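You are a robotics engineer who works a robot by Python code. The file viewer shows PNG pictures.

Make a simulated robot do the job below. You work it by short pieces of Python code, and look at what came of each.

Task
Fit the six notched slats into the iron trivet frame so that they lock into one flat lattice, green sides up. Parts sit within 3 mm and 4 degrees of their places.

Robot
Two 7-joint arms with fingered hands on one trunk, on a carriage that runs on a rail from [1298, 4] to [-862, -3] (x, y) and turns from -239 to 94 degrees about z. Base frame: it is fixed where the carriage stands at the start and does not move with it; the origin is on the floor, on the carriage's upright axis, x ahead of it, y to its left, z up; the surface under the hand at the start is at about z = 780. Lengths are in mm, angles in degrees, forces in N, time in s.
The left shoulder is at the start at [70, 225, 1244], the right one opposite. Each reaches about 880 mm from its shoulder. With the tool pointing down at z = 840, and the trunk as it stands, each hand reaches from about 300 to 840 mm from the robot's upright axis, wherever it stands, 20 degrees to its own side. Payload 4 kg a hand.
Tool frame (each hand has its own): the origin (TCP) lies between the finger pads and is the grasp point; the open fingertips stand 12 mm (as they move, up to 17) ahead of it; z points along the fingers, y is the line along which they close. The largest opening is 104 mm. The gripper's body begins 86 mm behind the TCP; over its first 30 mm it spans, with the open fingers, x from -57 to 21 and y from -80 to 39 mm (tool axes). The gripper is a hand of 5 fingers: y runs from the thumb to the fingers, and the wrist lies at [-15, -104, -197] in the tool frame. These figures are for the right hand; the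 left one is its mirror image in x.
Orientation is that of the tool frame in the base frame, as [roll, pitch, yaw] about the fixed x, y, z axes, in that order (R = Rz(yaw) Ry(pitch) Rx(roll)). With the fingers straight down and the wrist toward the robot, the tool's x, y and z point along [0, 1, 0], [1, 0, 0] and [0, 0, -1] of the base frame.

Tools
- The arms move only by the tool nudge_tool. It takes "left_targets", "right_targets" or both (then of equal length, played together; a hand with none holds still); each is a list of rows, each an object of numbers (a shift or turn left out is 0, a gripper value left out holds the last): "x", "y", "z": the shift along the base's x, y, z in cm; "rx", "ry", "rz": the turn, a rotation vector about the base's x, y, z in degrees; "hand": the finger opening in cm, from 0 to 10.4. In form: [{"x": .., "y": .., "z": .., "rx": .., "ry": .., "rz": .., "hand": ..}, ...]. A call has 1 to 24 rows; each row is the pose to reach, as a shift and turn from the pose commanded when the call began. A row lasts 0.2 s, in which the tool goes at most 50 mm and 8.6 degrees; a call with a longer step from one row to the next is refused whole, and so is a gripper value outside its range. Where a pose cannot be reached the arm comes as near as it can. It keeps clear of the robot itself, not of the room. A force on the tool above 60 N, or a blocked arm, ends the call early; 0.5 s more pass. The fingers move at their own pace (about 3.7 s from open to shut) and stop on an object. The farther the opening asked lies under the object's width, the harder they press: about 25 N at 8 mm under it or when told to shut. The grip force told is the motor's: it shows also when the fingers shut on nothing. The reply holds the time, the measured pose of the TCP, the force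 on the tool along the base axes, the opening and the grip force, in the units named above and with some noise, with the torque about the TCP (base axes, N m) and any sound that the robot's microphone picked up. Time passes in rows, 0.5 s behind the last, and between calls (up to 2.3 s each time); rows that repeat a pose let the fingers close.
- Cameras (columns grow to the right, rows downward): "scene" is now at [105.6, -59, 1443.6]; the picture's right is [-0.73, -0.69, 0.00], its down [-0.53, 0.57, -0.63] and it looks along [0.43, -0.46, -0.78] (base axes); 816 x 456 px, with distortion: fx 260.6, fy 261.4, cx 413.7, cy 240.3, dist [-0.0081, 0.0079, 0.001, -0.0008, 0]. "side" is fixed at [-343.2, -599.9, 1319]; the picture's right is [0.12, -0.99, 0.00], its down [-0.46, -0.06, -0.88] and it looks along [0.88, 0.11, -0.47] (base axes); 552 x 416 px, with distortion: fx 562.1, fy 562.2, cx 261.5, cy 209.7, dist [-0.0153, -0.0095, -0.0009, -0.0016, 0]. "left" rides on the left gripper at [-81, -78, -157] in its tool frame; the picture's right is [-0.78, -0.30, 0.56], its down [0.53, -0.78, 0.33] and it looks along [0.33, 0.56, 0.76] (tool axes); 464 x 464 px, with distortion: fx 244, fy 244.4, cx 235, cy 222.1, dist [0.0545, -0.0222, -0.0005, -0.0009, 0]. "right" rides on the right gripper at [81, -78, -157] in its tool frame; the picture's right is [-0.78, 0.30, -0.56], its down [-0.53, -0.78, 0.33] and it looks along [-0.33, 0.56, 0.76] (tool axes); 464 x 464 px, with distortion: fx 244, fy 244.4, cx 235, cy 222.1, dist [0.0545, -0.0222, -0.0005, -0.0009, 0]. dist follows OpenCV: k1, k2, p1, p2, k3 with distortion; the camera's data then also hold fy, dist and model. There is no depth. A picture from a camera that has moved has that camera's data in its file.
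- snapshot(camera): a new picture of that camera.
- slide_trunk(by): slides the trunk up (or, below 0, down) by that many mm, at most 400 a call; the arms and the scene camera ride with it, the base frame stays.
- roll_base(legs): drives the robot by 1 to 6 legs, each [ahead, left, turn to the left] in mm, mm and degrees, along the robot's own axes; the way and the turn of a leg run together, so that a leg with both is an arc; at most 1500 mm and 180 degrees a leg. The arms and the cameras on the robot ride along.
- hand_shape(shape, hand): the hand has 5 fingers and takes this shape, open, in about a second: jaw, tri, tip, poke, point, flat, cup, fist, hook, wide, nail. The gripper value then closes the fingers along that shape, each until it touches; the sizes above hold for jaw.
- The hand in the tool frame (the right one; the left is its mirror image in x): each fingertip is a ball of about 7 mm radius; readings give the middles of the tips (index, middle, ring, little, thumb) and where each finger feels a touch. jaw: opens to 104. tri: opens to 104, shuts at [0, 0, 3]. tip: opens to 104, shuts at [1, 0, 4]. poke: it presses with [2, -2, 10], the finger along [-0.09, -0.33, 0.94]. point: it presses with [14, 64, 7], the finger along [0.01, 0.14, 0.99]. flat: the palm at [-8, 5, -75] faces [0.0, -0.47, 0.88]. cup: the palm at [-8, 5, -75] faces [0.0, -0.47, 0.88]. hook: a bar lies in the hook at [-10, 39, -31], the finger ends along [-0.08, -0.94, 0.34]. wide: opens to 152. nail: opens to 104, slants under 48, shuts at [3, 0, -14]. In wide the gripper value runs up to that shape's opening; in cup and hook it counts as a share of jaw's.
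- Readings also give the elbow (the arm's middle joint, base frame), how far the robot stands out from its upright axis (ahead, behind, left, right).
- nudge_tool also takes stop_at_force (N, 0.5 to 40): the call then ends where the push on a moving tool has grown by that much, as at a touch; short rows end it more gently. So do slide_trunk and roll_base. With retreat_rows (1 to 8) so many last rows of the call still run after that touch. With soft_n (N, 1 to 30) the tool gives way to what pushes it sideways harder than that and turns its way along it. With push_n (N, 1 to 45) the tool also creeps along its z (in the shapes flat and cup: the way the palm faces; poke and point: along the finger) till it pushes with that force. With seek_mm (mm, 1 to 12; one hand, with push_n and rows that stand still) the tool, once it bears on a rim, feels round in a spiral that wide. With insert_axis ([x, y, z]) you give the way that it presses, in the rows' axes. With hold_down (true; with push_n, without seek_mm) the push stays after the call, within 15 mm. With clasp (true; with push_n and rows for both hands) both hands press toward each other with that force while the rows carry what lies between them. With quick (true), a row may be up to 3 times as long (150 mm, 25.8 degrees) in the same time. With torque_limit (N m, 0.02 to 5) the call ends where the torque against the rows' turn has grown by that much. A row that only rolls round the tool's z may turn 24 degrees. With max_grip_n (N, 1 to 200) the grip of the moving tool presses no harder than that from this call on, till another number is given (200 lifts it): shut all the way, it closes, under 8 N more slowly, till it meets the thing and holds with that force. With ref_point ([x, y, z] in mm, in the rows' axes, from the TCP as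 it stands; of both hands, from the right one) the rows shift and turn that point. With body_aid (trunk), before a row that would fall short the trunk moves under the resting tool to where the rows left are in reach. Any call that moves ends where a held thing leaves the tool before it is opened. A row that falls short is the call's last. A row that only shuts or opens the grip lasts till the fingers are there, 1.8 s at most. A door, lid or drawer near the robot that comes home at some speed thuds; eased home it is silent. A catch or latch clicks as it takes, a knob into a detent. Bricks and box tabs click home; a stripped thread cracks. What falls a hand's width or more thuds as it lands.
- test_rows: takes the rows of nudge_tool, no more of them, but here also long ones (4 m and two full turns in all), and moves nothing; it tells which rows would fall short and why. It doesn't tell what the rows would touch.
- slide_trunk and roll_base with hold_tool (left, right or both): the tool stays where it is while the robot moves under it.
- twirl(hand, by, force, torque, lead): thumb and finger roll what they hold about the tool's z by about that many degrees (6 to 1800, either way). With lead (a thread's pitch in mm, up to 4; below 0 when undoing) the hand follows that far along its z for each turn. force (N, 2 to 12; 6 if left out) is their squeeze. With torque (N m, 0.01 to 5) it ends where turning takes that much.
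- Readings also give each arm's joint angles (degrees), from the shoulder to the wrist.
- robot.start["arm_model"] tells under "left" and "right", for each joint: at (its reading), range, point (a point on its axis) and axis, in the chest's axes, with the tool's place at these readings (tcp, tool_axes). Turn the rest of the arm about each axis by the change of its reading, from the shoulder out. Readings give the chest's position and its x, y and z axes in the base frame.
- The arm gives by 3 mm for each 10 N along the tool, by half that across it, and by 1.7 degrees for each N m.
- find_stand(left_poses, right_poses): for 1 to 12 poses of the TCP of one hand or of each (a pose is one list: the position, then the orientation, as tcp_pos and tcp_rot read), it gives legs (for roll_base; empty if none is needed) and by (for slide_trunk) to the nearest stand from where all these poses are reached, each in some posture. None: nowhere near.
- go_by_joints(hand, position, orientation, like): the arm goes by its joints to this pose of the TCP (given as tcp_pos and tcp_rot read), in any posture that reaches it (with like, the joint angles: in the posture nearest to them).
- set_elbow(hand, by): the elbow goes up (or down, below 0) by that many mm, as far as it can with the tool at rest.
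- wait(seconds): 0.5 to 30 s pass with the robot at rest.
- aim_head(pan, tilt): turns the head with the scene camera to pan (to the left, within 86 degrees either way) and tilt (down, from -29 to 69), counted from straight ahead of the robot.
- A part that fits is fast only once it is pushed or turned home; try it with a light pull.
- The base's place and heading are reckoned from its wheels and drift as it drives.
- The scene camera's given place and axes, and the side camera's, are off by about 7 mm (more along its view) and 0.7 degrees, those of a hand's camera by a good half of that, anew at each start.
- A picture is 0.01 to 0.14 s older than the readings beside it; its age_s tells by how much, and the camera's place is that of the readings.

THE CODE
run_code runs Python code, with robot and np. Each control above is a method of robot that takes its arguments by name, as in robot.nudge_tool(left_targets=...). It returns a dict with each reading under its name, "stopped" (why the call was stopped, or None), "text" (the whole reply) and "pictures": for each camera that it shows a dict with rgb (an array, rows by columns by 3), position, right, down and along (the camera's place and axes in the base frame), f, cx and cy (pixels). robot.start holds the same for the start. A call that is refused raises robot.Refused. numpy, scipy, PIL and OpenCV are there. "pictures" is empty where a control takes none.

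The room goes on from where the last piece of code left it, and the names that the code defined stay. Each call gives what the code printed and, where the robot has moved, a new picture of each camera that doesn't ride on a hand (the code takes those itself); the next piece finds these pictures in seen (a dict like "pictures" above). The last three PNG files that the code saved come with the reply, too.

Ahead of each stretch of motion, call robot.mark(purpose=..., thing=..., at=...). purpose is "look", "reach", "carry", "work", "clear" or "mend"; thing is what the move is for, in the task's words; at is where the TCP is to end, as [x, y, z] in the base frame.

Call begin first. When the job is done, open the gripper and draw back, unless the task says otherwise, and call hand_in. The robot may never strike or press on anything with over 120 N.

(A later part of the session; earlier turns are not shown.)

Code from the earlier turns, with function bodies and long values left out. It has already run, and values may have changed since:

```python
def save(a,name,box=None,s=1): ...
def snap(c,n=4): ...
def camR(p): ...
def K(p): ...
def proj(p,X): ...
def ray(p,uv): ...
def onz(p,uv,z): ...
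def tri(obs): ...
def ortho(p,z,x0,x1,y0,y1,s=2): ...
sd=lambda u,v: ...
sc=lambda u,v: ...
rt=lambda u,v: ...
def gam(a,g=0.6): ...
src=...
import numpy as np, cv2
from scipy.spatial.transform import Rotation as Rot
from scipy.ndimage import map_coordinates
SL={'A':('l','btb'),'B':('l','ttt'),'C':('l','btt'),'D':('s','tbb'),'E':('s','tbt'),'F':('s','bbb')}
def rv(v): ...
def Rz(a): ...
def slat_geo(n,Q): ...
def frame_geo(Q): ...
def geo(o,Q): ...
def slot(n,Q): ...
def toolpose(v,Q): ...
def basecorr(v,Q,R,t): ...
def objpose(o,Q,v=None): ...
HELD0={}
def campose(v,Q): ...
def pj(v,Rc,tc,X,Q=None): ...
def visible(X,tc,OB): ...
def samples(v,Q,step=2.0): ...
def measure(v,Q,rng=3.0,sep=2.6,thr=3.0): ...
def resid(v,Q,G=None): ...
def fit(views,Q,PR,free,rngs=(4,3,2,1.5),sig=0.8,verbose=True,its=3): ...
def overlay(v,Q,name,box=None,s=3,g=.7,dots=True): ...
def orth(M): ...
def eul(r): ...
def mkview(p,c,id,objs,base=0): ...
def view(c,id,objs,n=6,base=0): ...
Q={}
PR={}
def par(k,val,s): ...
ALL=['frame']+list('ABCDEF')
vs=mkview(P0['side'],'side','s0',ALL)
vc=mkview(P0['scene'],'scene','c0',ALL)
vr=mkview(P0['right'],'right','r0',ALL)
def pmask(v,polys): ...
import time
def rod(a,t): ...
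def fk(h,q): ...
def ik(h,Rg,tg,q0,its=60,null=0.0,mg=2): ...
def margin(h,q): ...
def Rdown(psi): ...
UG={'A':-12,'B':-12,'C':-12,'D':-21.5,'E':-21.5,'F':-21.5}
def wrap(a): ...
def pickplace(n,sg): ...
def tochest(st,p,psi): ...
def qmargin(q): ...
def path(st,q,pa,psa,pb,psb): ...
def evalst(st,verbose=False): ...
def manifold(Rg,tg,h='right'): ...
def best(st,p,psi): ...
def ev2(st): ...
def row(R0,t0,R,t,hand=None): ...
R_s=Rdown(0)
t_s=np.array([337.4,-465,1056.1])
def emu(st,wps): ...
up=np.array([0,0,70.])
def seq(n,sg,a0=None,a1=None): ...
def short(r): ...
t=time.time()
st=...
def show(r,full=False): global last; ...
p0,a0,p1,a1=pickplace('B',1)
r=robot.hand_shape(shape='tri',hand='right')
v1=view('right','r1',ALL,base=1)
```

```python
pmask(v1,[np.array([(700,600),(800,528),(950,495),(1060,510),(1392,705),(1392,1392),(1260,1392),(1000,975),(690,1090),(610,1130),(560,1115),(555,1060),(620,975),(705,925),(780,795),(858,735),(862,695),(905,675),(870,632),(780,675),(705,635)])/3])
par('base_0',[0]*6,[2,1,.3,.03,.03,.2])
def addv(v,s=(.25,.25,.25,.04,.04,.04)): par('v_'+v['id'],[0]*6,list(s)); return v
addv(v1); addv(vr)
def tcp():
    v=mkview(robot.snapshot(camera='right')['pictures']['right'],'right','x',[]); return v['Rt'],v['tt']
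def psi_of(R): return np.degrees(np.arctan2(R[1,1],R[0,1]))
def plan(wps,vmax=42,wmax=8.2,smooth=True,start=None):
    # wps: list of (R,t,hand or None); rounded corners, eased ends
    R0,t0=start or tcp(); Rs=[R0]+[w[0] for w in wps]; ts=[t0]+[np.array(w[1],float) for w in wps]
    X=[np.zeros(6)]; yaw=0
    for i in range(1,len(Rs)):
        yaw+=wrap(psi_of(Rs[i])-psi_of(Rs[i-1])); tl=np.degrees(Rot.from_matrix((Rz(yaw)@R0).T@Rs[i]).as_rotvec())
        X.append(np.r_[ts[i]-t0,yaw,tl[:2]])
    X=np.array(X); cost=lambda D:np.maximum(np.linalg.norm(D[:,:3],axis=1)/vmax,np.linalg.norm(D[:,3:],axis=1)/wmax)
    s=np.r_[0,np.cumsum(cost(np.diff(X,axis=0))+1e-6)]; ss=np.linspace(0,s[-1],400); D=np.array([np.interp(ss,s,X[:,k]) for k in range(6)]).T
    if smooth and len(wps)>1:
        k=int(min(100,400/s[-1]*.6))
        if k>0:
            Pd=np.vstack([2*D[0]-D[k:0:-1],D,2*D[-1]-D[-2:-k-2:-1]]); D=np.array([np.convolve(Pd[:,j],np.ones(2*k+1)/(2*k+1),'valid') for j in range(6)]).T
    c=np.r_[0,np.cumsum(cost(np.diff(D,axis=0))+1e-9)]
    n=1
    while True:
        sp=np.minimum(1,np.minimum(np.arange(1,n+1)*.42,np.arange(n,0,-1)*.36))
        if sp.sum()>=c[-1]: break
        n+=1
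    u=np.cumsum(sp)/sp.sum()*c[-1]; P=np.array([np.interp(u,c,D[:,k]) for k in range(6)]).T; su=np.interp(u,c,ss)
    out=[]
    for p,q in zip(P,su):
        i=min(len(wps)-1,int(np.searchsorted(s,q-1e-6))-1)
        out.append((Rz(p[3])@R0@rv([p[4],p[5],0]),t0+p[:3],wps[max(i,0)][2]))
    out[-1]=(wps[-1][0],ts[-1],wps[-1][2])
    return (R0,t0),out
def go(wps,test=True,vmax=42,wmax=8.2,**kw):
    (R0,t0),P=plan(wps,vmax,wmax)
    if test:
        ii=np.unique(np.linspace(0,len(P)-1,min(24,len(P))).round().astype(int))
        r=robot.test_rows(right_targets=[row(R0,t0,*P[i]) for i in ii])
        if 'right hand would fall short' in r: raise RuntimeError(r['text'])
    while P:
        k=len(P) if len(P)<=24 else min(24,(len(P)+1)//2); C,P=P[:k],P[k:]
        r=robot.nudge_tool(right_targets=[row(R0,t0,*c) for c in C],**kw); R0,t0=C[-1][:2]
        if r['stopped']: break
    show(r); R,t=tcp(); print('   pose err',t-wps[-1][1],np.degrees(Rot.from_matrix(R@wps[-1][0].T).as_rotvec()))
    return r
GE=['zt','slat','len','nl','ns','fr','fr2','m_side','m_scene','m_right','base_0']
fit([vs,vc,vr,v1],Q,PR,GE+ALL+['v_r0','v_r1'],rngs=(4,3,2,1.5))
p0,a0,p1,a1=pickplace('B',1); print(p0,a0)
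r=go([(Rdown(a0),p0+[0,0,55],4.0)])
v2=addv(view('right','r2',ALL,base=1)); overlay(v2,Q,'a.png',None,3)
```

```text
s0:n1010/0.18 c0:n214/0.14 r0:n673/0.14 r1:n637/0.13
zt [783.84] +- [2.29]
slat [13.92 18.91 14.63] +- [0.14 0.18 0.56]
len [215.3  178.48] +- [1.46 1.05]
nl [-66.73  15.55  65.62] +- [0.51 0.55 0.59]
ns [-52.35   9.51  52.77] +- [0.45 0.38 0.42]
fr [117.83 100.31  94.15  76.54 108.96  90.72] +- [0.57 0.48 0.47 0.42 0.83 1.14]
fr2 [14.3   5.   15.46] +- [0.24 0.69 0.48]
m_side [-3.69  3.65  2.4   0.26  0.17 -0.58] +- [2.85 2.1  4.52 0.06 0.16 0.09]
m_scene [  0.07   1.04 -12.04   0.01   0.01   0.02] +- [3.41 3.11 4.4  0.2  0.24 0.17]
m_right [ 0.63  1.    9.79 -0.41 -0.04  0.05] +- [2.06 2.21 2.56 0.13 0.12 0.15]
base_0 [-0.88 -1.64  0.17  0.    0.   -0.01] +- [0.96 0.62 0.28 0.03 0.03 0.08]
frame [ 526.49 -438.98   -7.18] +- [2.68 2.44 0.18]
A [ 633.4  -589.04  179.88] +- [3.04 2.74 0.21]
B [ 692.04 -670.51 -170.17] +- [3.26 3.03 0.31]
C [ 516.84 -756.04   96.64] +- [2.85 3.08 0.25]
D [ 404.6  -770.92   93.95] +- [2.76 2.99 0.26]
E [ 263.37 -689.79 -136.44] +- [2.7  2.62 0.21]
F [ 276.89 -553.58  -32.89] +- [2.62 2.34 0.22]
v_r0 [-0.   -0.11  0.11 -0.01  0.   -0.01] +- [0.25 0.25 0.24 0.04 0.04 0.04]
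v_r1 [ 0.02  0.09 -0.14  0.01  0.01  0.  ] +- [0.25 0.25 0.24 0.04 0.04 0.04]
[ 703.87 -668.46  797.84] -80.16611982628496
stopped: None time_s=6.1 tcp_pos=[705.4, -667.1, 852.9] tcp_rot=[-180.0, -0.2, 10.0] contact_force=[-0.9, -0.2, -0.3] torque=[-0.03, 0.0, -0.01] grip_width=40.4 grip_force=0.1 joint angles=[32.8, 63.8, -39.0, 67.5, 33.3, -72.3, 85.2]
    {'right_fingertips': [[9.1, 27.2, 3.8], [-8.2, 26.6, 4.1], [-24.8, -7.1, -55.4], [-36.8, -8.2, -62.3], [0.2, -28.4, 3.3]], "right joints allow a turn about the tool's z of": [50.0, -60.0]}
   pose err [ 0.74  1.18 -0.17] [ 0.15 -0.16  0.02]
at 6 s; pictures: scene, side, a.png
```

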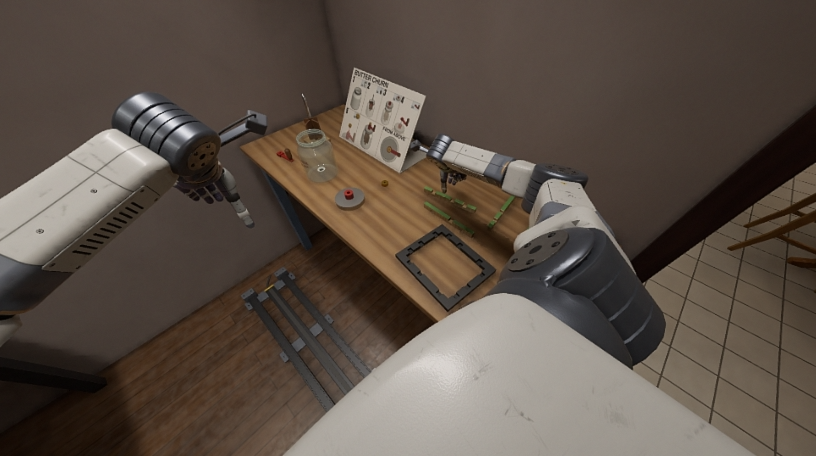

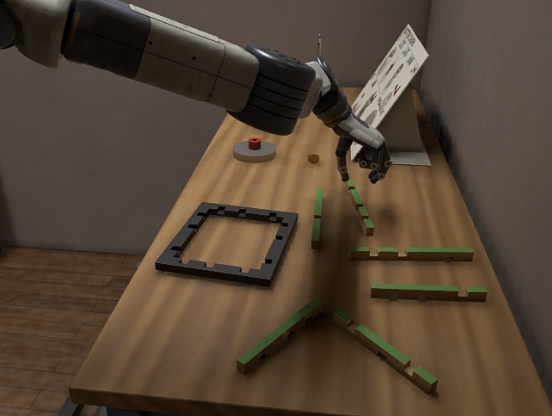

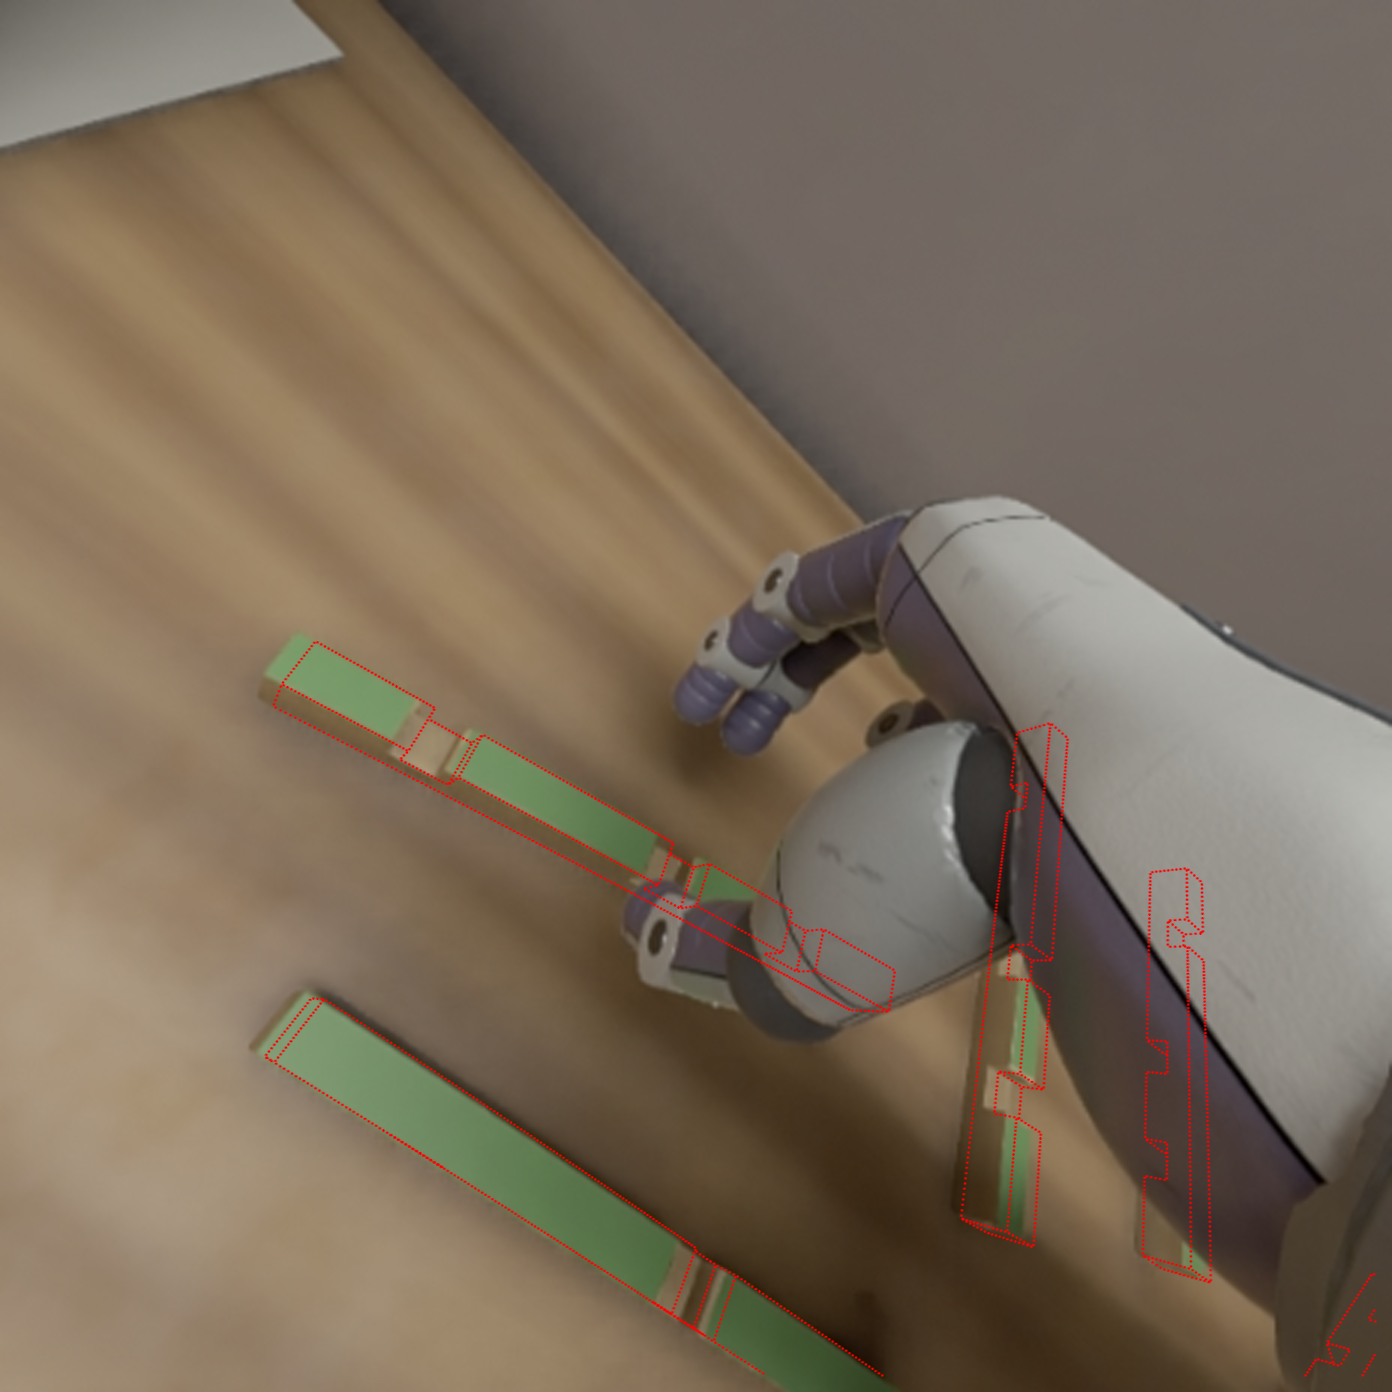

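```python
src=src.replace("w,h,nw=Q['slat'];","w,h,nw,ch,cv=Q['slat'];").replace("top+=[(a,h),(a,h/2),(b,h/2),(b,h)]","top+=[(a-ch,h),(a,h-cv),(a,h/2),(b,h/2),(b,h-cv),(b+ch,h)]").replace("bot+=[(a,0),(a,h/2),(b,h/2),(b,0)]","bot+=[(a-ch,0),(a,cv),(a,h/2),(b,h/2),(b,cv),(b+ch,0)]")
src=src.replace("boxes=[];u0=-L/2","boxes=[];u0=-L/2;c0=''\n    def seg(u0,u1,c0,c1): return [[u0,-w/2,cv,u1,w/2,h-cv],[u0+ch*(c0=='t'),-w/2,h/2,u1-ch*(c1=='t'),w/2,h],[u0+ch*(c0=='b'),-w/2,0,u1-ch*(c1=='b'),w/2,h/2]]")
src=src.replace("boxes.append([u0,-w/2,0,a,w/2,h]);u0=b","boxes+=seg(u0,a,c0,c);u0=b;c0=c").replace("boxes.append([u0,-w/2,0,L/2,w/2,h])","boxes+=seg(u0,L/2,c0,'')")
src=src.replace("MOUNT={}\n","").replace("HELD0={}\n","")
src=src.replace("    return ((pj(v,Rc,tc,X,Q)-M['uv'])*M['N']).sum(1)","""    r=((pj(v,Rc,tc,X,Q)-M['uv'])*M['N']).sum(1)
    return r""")
src=src.replace("            for k in free:\n                m,s=PR[k]","""            for fn in EXTRA:
                r=fn(Q); J=np.zeros((len(r),n))
                for k in free:
                    if k not in fn.keys: continue
                    for j in range(len(Q[k])):
                        Q[k][j]+=1e-3; J[:,idx[k]+j]=(fn(Q)-r)/1e-3; Q[k][j]-=1e-3
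                H+=J.T@J; g+=J.T@r
            for k in free:
                m,s=PR[k]""")
EXTRA=[]
open('vm.py','w').write(src); exec(src)
par('slat',[14,19,14.8,1.5,2],[2,2,2,1,1.5])
def tipcon(v,pts,uvs,s=1.0):
    def fn(Q):
        R,t=toolpose(v,Q); return ((pj(v,*campose(v,Q),np.array(pts)@R.T+t,Q)-np.array(uvs))/s).ravel()
    fn.keys=['m_right','i_right']; return fn
def ptcon(v,o,pts,uvs,s=1.0):
    def fn(Q):
        R,t=objpose(o,Q,v); return ((pj(v,*campose(v,Q),np.array(pts)@R.T+t,Q)-np.array(uvs))/s).ravel()
    fn.keys=['m_right',o,'zt']; return fn
f3=lambda *a:(np.array(a)+.5)/3-.5
tc2=tipcon(v2,[[8.8,27.2,3.8],[-8.5,27,4.1]],f3((697,698),(746,731))); print(tc2(Q))
HB=[(900,505),(950,488),(1060,505),(1392,700),(1392,1392),(1230,1392),(1100,1200),(1010,965),(840,1045),(780,1055),(720,1020)]
pmask(v2,[np.array(HB+[(630,985),(612,905),(650,870),(700,892),(742,895),(780,795),(855,740),(860,700),(890,685),(865,665),(815,705),(765,765),(715,760),(662,705),(695,620),(765,550)])/3])
EXTRA=[tc2,ptcon(v2,'B',[[-107.5,7,19],[-107.5,-7,19]],f3((300,632),(263,675)),.1),ptcon(v2,'A',[[-107.5,7,19],[-107.5,-7,19]],f3((306,990),(258,1052)),.1)]
v2['wt']=.001
VK=lambda V:['v_'+v['id'] for v in V if 'v_'+v['id'] in Q]
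V=[vs,vc,vr,v1,v2]
fit(V,Q,PR,GE+ALL+VK(V),rngs=(2,),verbose=False)
EXTRA=[tc2]; v2['wt']=1
fit(V,Q,PR,GE+ALL+VK(V),rngs=(3,2,2,1.5)); print(tc2(Q))
overlay(v2,Q,'a.png',(70,180,400,464),4.5); overlay(v2,Q,'b.png',(80,200,280,330),8,dots=False)
```

```text
[-0.11  0.66 -0.31  0.84]
s0:n983/0.18 c0:n215/0.14 r0:n670/0.14 r1:n630/0.13 r2:n517/0.16
zt [779.45] +- [1.16]
slat [13.88 19.12 14.45  0.7   2.  ] +- [0.07 0.14 0.6  0.51 1.5 ]
len [215.94 179.42] +- [0.92 0.77]
nl [-67.09  15.88  65.87] +- [0.43 0.38 0.48]
ns [-52.79   9.6   53.  ] +- [0.46 0.43 0.4 ]
fr [118.38 100.76  94.58  76.9  109.45  91.29] +- [0.28 0.23 0.26 0.28 0.7  1.23]
fr2 [14.38  5.03 15.52] +- [0.24 0.69 0.52]
m_side [-1.04  5.93  1.4   0.24  0.1  -0.65] +- [2.3  1.43 2.5  0.06 0.13 0.08]
m_scene [ -0.17   1.29 -11.26  -0.02  -0.05  -0.04] +- [3.35 3.   3.95 0.19 0.21 0.16]
m_right [ 0.89  1.66 12.9  -0.3  -0.09 -0.  ] +- [0.62 0.64 1.58 0.11 0.08 0.13]
base_0 [-1.54 -1.85  0.09 -0.    0.    0.  ] +- [0.59 0.59 0.27 0.03 0.03 0.08]
frame [ 528.61 -440.13   -7.06] +- [0.73 0.76 0.15]
A [ 636.09 -590.59  179.95] +- [0.55 0.68 0.15]
B [ 695.54 -672.36 -169.91] +- [0.61 0.68 0.18]
C [ 519.59 -758.53   96.7 ] +- [0.53 0.65 0.22]
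D [ 406.87 -773.84   94.07] +- [0.63 0.77 0.25]
E [ 264.76 -692.51 -136.33] +- [0.83 0.83 0.19]
F [ 278.16 -555.71  -32.78] +- [0.97 0.83 0.19]
v_r0 [-0.02 -0.13  0.06 -0.02  0.   -0.01] +- [0.25 0.24 0.24 0.04 0.04 0.04]
v_r1 [ 0.08  0.17 -0.14  0.02 -0.    0.  ] +- [0.25 0.24 0.23 0.04 0.04 0.04]
v_r2 [-0.04 -0.06  0.1   0.    0.01  0.01] +- [0.25 0.25 0.24 0.04 0.04 0.04]
[-0.26  0.48 -0.2   0.88]
at 6 s; pictures: a.png, b.png
```

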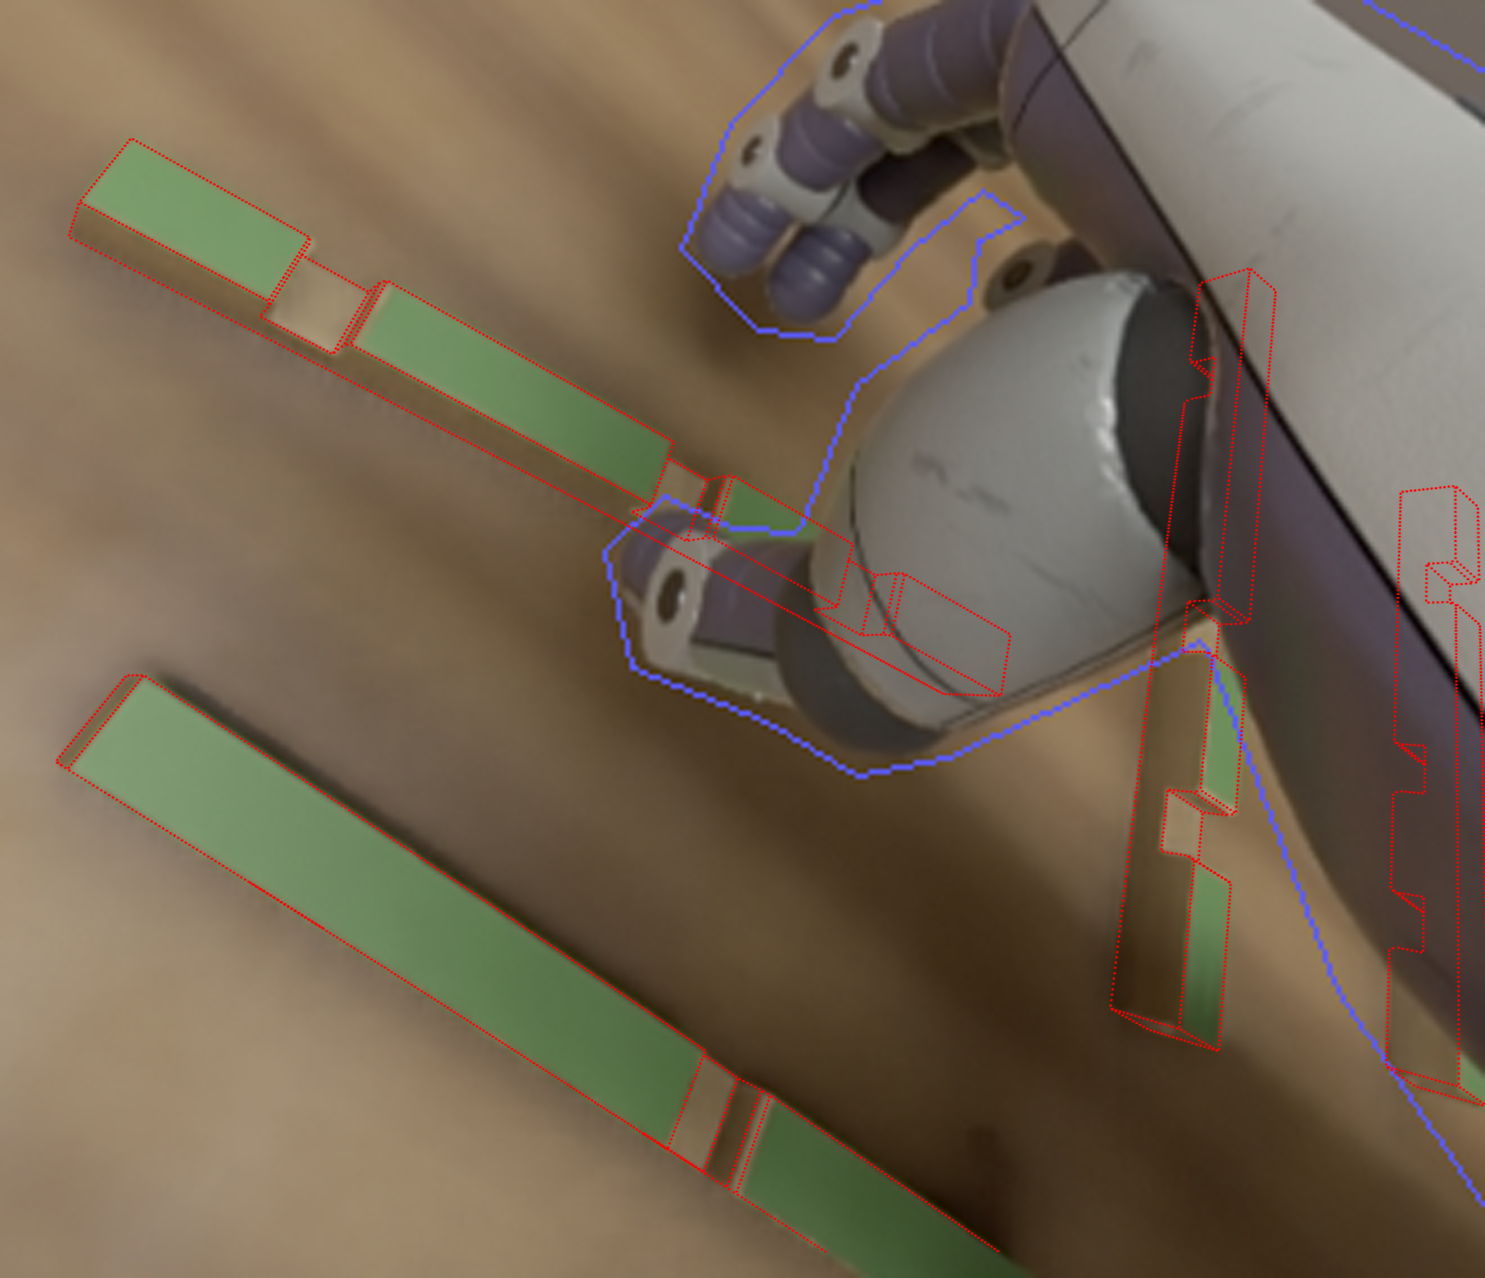

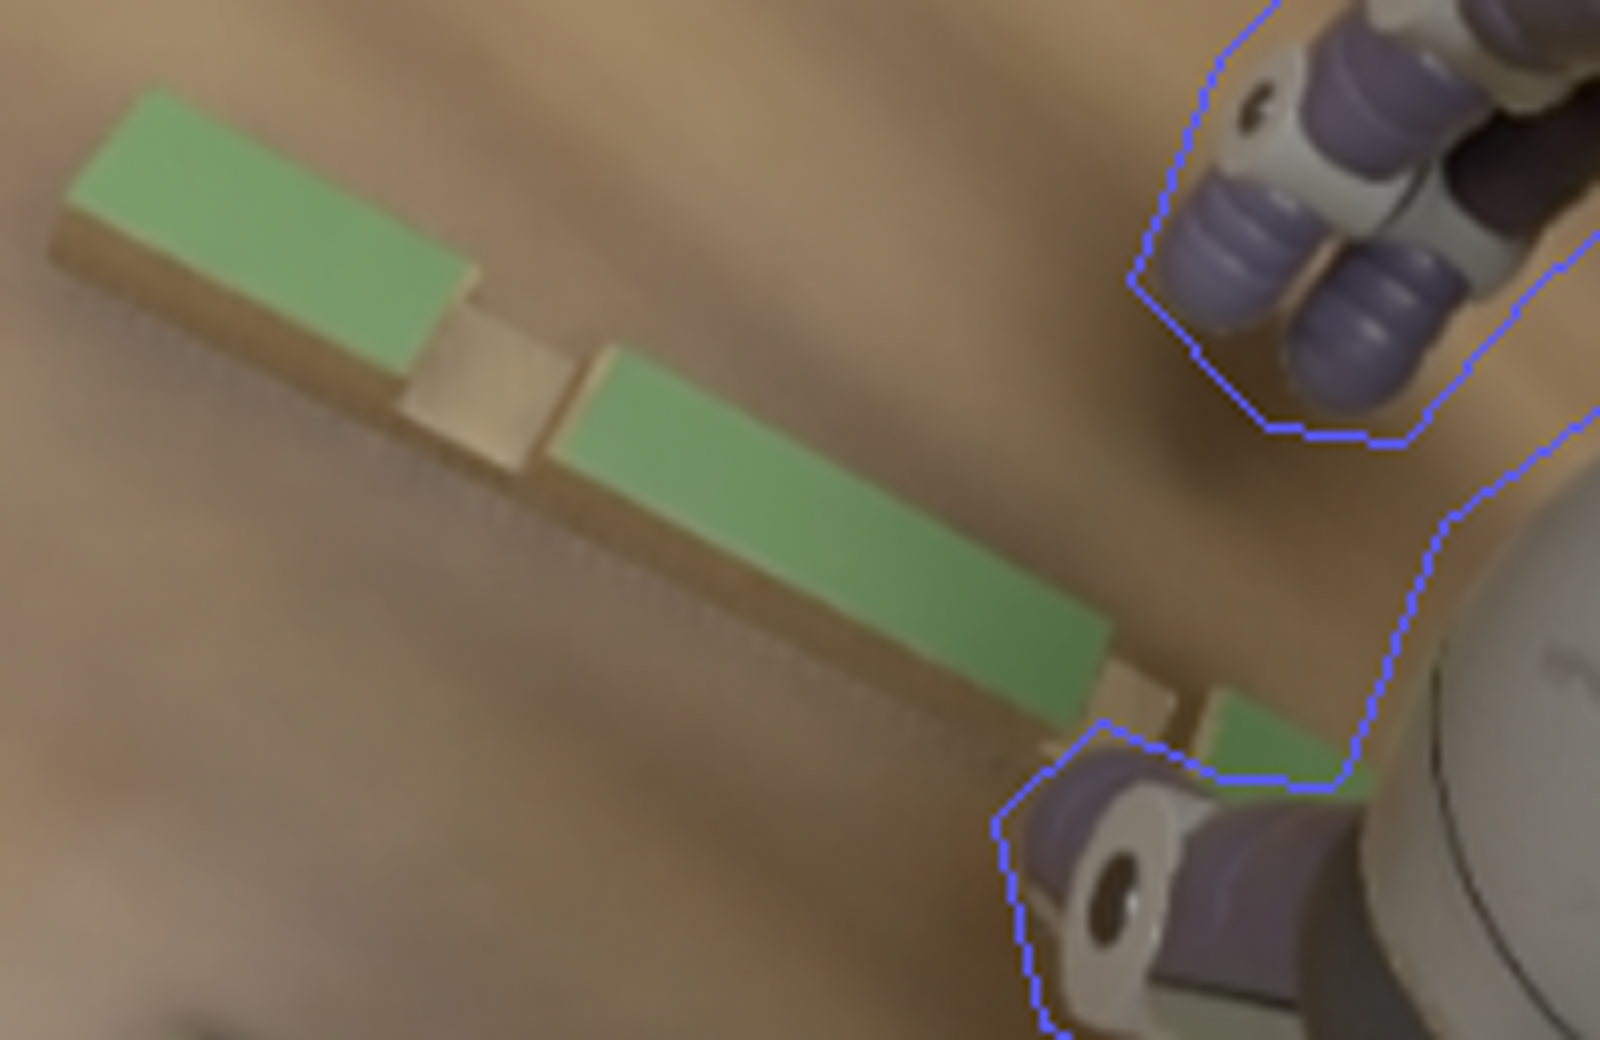

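```python
PR['m_right']=(np.zeros(6),[2.5,2.5,10,.3,.3,.3]); PR['m_scene']=(np.zeros(6),[4,4,14,.5,.5,.5]); PR['m_side']=(np.zeros(6),[4,4,14,.5,.5,.5])
par('slat',[14,19.1,14.6,1.4,1.5],[2,2,1,.3,.5])
fit(V,Q,PR,GE+ALL+VK(V),rngs=(2,1.5),verbose=['zt','slat','m_right','B','len','fr'])
def grasp_pose(n,sg,hz=15.5):
    R,t=objpose(n,Q); Rt=Rdown(Q[n][2]+90*sg); return Rt,t+R@[UG[n],0,hz]+Rt@[0,.5,0]
Rg,tg=grasp_pose('B',1,16); print(tg)
r=go([(Rg,tg,3.0)],vmax=25)
v3=addv(view('right','r3',ALL,base=1)); v3['mask']=v2['mask']; overlay(v3,Q,'a.png',(0,130,400,464),3.5)
```

```text
s0:n972/0.18 c0:n211/0.13 r0:n666/0.14 r1:n622/0.13 r2:n519/0.16
zt [778.6] +- [1.22]
slat [13.85 19.11 15.03  1.43  1.45] +- [0.07 0.14 0.55 0.27 0.46]
len [215.43 179.12] +- [0.97 0.79]
fr [118.24 100.65  94.47  76.8  109.27  91.2 ] +- [0.3  0.24 0.27 0.29 0.71 1.24]
m_right [ 0.81  1.7  14.53 -0.37 -0.08  0.05] +- [0.62 0.63 1.81 0.12 0.09 0.14]
B [ 695.27 -672.87 -169.99] +- [0.65 0.73 0.18]
[ 707.17 -671.28  794.6 ]
stopped: None time_s=7.3 tcp_pos=[706.2, -670.5, 793.9] tcp_rot=[179.7, 0.2, 9.9] contact_force=[0.0, 1.1, 0.3] torque=[0.05, 0.0, 0.03] grip_width=28.9 grip_force=0.1 joint angles=[32.3, 57.7, -40.3, 58.1, 29.3, -65.7, 85.2]
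    {'right_fingertips': [[8.8, 21.8, 4.5], [-8.1, 21.6, 3.6], [-24.8, -7.1, -55.4], [-36.8, -8.2, -62.3], [-0.1, -23.2, 3.2]], "right joints allow a turn about the tool's z of": [40.0, -50.0]}
   pose err [-1.49  1.94 -0.45] [-0.13  0.29 -0.09]
at 7 s; pictures: scene, side, a.png
```

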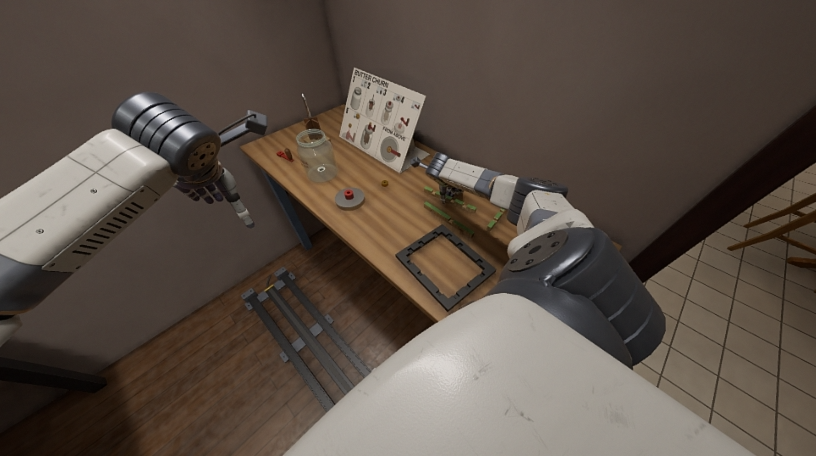

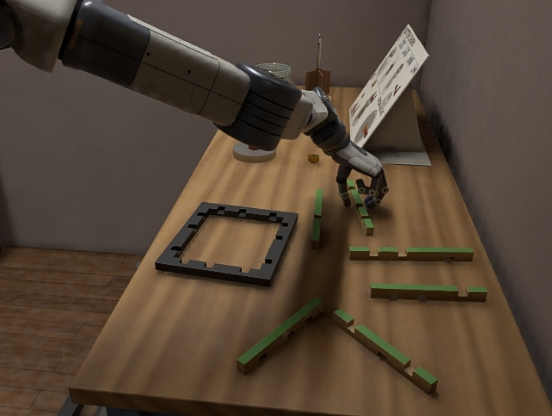

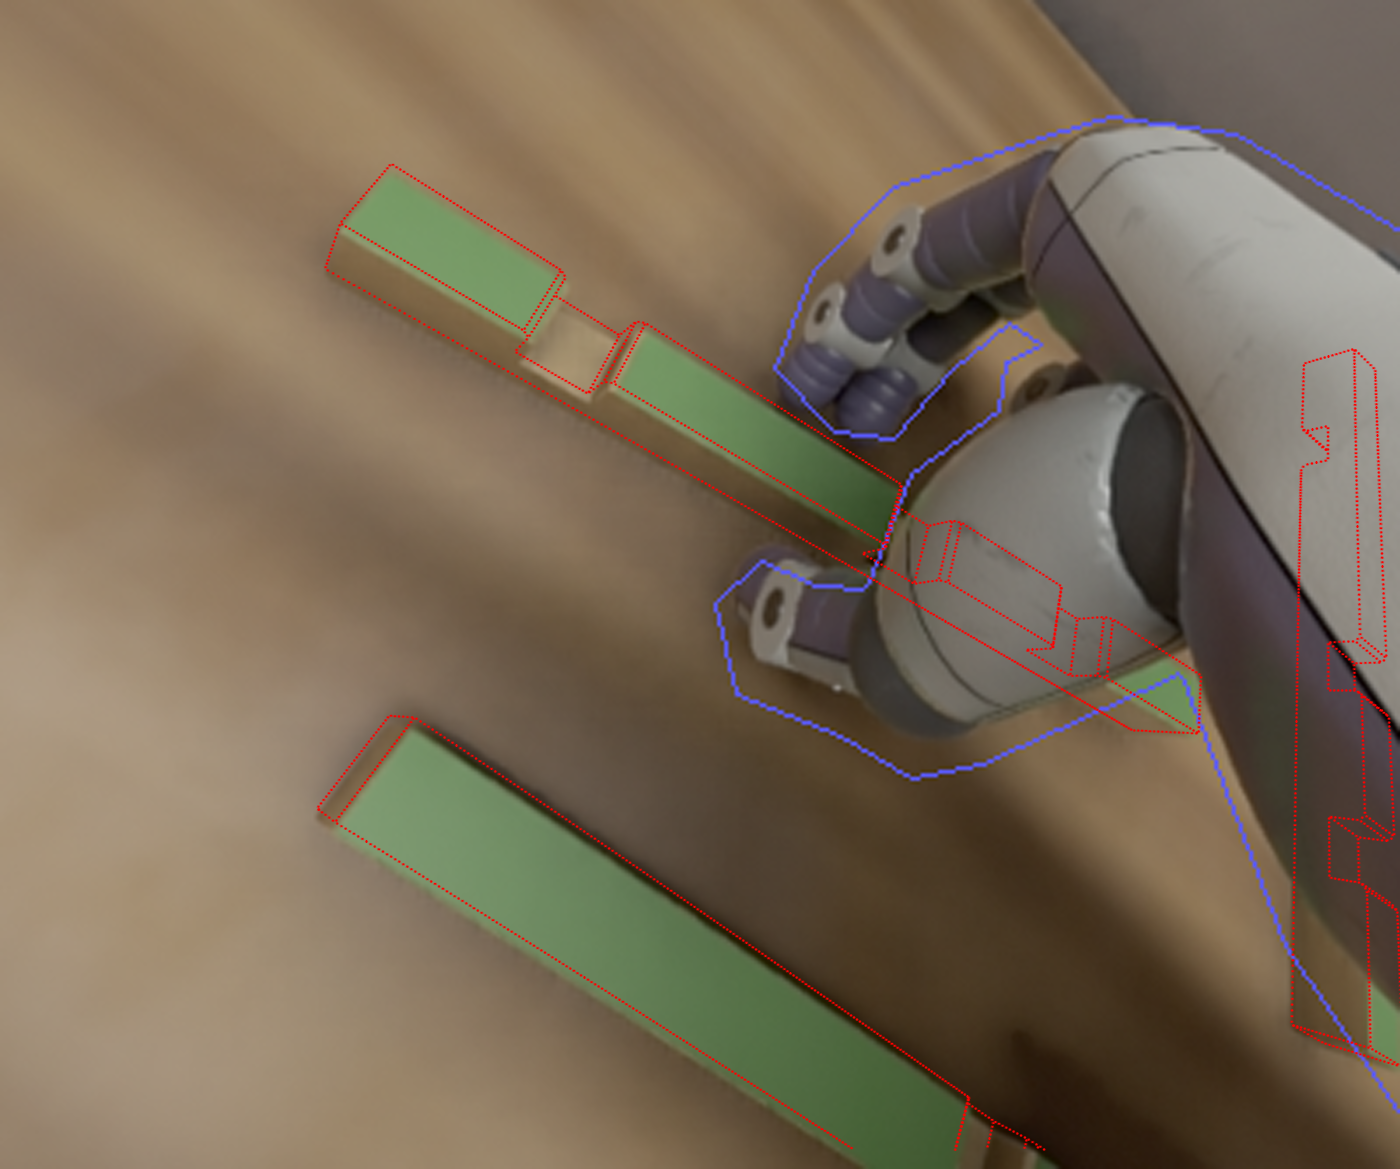

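```python
pmask(v3,[np.array(HB+[(630,985),(612,905),(650,845),(700,860),(742,865),(770,795),(855,740),(860,700),(890,685),(865,665),(815,705),(765,775),(715,770),(662,725),(690,620),(765,550)])/3])
V=[vs,vc,vr,v1,v2,v3]
def addv(v,s=(.5,.5,.5,.1,.1,.1)): par('v_'+v['id'],[0]*6,list(s)); return v
for v in V[2:]: addv(v)
fit(V,Q,PR,GE+ALL+VK(V),rngs=(3,2,1.5),verbose=['zt','slat','m_right','B','len','fr']+VK(V))
def rel(o,v):
    R,t=toolpose(v,Q); Ro,to=objpose(o,Q,v); return R.T@Ro,R.T@(to-t)
print(rel('B',v3))
```

```text
s0:n972/0.17 c0:n209/0.12 r0:n662/0.13 r1:n622/0.13 r2:n532/0.18 r3:n478/0.15
zt [778.84] +- [1.33]
slat [13.95 19.1  14.69  1.37  1.27] +- [0.06 0.13 0.53 0.21 0.33]
len [215.  179.2] +- [0.88 0.79]
fr [118.24 100.65  94.46  76.81 109.26  91.18] +- [0.3  0.24 0.27 0.29 0.72 1.24]
m_right [ 0.93  1.79 13.93 -0.35 -0.12  0.01] +- [0.63 0.65 1.92 0.13 0.1  0.14]
B [ 695.25 -671.97 -169.92] +- [0.67 0.88 0.18]
v_r0 [-0.06 -0.28  0.19 -0.05  0.02 -0.03] +- [0.49 0.47 0.43 0.09 0.08 0.09]
v_r1 [ 0.18  0.36 -0.38  0.07 -0.01 -0.02] +- [0.48 0.45 0.41 0.08 0.09 0.08]
v_r2 [-0.33  0.44 -0.07  0.02  0.01  0.02] +- [0.36 0.35 0.35 0.09 0.08 0.07]
v_r3 [ 0.26 -0.55  0.35 -0.01  0.01  0.01] +- [0.36 0.35 0.38 0.09 0.08 0.07]
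(array([[-1.  ,  0.  , -0.01],
       [ 0.  ,  1.  ,  0.  ],
       [ 0.01,  0.  , -1.  ]]), array([-10.8 ,   0.18,  15.72]))
at 7 s; pictures: none, as the robot has not moved
```

```python
r=robot.nudge_tool(right_targets=[{'hand':0.0}]); show(r)
def hold(n,sg,v):
    o=n+'_h'; HELD0[o]=Rdown(90*sg).T; R,t=rel(n,v); par(o,np.r_[t,np.degrees(Rot.from_matrix(R@HELD0[o].T).as_rotvec())],[1,1,1,4,2,2]); return o
hold('B',1,v3); print(Q['B_h'])
OB=[o for o in ALL if o!='B']+['B_h']
v4=addv(view('right','r4',OB,base=1)); overlay(v4,Q,'a.png',None,3)
```

```text
stopped: None time_s=9.0 tcp_pos=[705.9, -670.2, 794.2] tcp_rot=[179.7, 0.2, 9.9] contact_force=[0.2, 0.0, 0.9] torque=[0.01, -0.01, -0.02] grip_width=3.6 grip_force=25.4 joint angles=[32.2, 57.7, -40.3, 58.2, 29.3, -65.8, 85.3]
    {'right_mean force': [-0.1, -0.06, 0.72], 'right_fingertips': [[9.7, 7.7, 4.7], [-4.9, 11.0, 2.9], [-24.4, -7.0, -60.8], [-36.4, -7.9, -67.3], [-1.3, -13.9, 2.9]], 'right_touch': [[9.3, 3.8, 3.5], [-5.0, 6.9, 3.7], None, None, [0.1, -8.0, 3.2]], "right joints allow a turn about the tool's z of": [40.0, -50.0]}
[-10.8    0.18  15.72   0.08   0.32  -0.14]
at 9 s; pictures: scene, side, a.png
```

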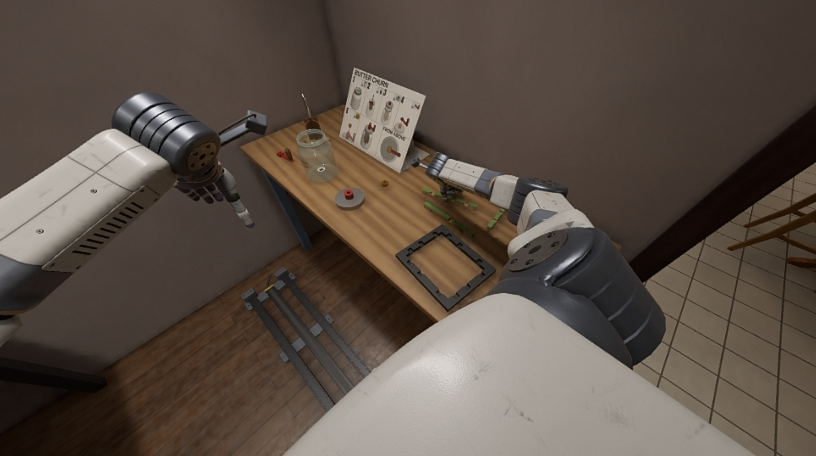

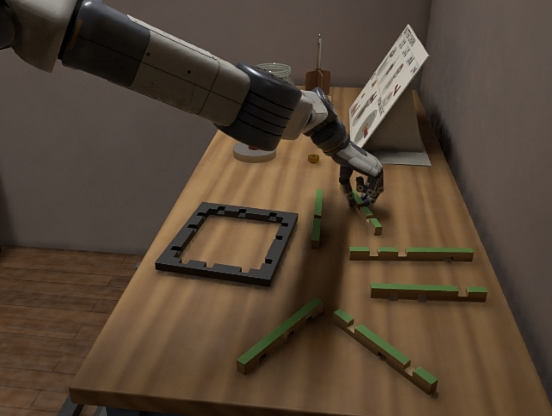

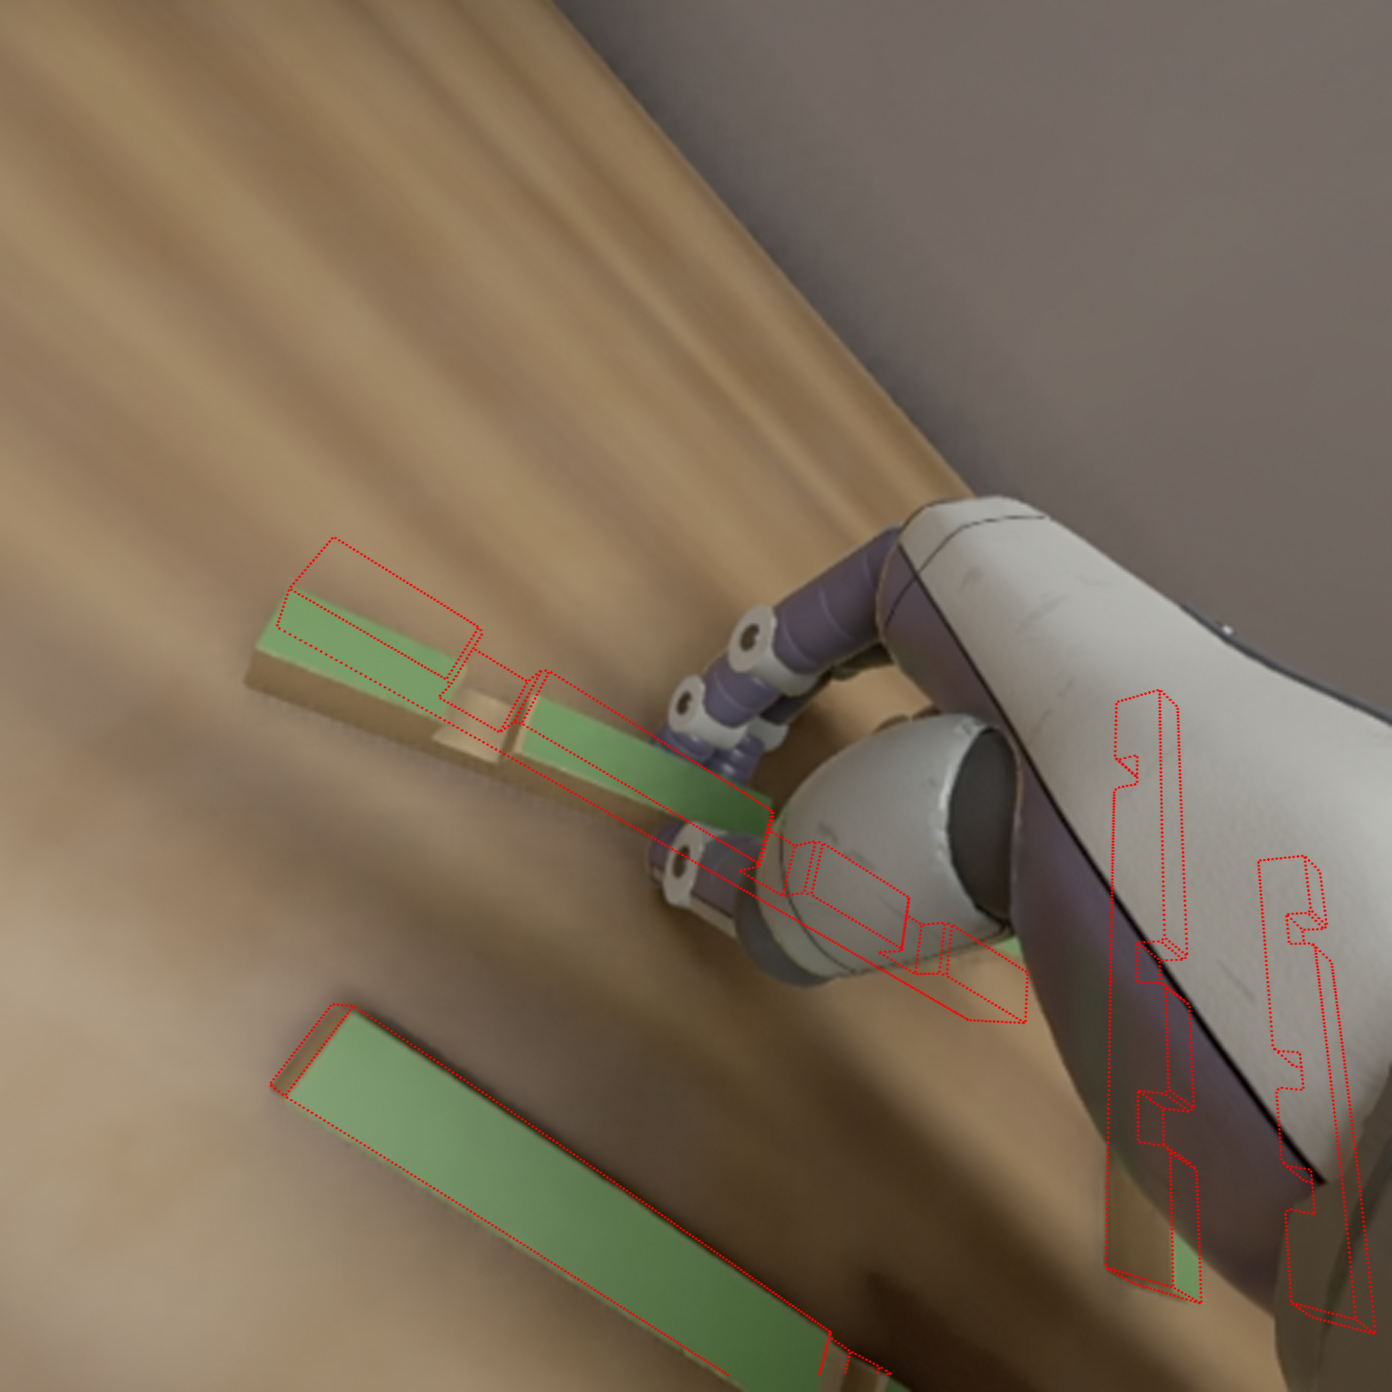

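```python
HM=[np.array([(900,505),(950,488),(1060,505),(1392,700),(1392,1392),(1230,1392),(1100,1200),(1008,942),(840,985),(800,997),(735,960),(655,905),(635,850),(660,815),(720,812),(765,828),(790,770),(850,725),(900,700),(880,672),(820,700),(785,750),(745,783),(645,738),(665,675),(735,600)])/3]
pmask(v4,HM)
def search(v,o,dims,grids,green=True):
    # coarse search on the green top's overlap
    f=v['p']['rgbf']; g=((f[...,1]-f[...,0])/(f.sum(2)+10)>.02).astype(np.float32)*2-1
    if v.get('mask') is not None: g[v['mask']>0]=0
    g=cv2.GaussianBlur(g,(0,0),1); k,pat=SL[o[0]]; L=Q['len'][0 if k=='l' else 1]; pos=Q['nl'] if k=='l' else Q['ns']
    U,W=np.meshgrid(np.arange(-L/2-6,L/2+6,1.5),np.arange(-11,11.1,2)); U=U.ravel();W=W.ravel()
    ins=(np.abs(U)<L/2)&(np.abs(W)<=7)
    for p,c in zip(pos,pat):
        if c=='t': ins&=np.abs(U-p)>8.7
    wt=np.where(ins,1,-.5); X=np.c_[U,W,np.full(len(U),Q['slat'][1])]; Rc,tc=campose(v,Q); q0=Q[o].copy(); bs=(-1e9,None)
    import itertools
    for d in itertools.product(*grids):
        Q[o][:]=q0; Q[o][list(dims)]+=d; R,t=objpose(o,Q,v); uv=pj(v,Rc,tc,X@R.T+t,Q)
        s=(map_coordinates(g,[uv[:,1],uv[:,0]],order=1)*wt).sum()
        if s>bs[0]: bs=(s,Q[o].copy())
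    Q[o][:]=bs[1]; return bs
print(search(v4,'B_h',(0,1,5),(np.arange(-3,3.1,1),np.arange(-4,4.1,1),np.arange(-15,15.1,1))))
PR['B_h']=(Q['B_h'].copy(),[3,3,2,6,4,4])
fit([v4],Q,PR,['B_h','v_r4'],rngs=(3,2,1.5))
overlay(v4,Q,'a.png',(60,170,360,350),5)
```

```text
(np.float64(527.589025410165), array([-10.8 ,   3.18,  15.72,   0.08,   0.32,  -8.14]))
r4:n454/0.16
B_h [-10.69   1.64  16.24   2.28  -0.15  -8.16] +- [0.14 0.21 0.54 0.36 0.38 0.15]
v_r4 [ 0.33 -0.6   0.1  -0.01  0.05  0.01] +- [0.11 0.03 0.3  0.1  0.08 0.04]
at 9 s; pictures: a.png
```

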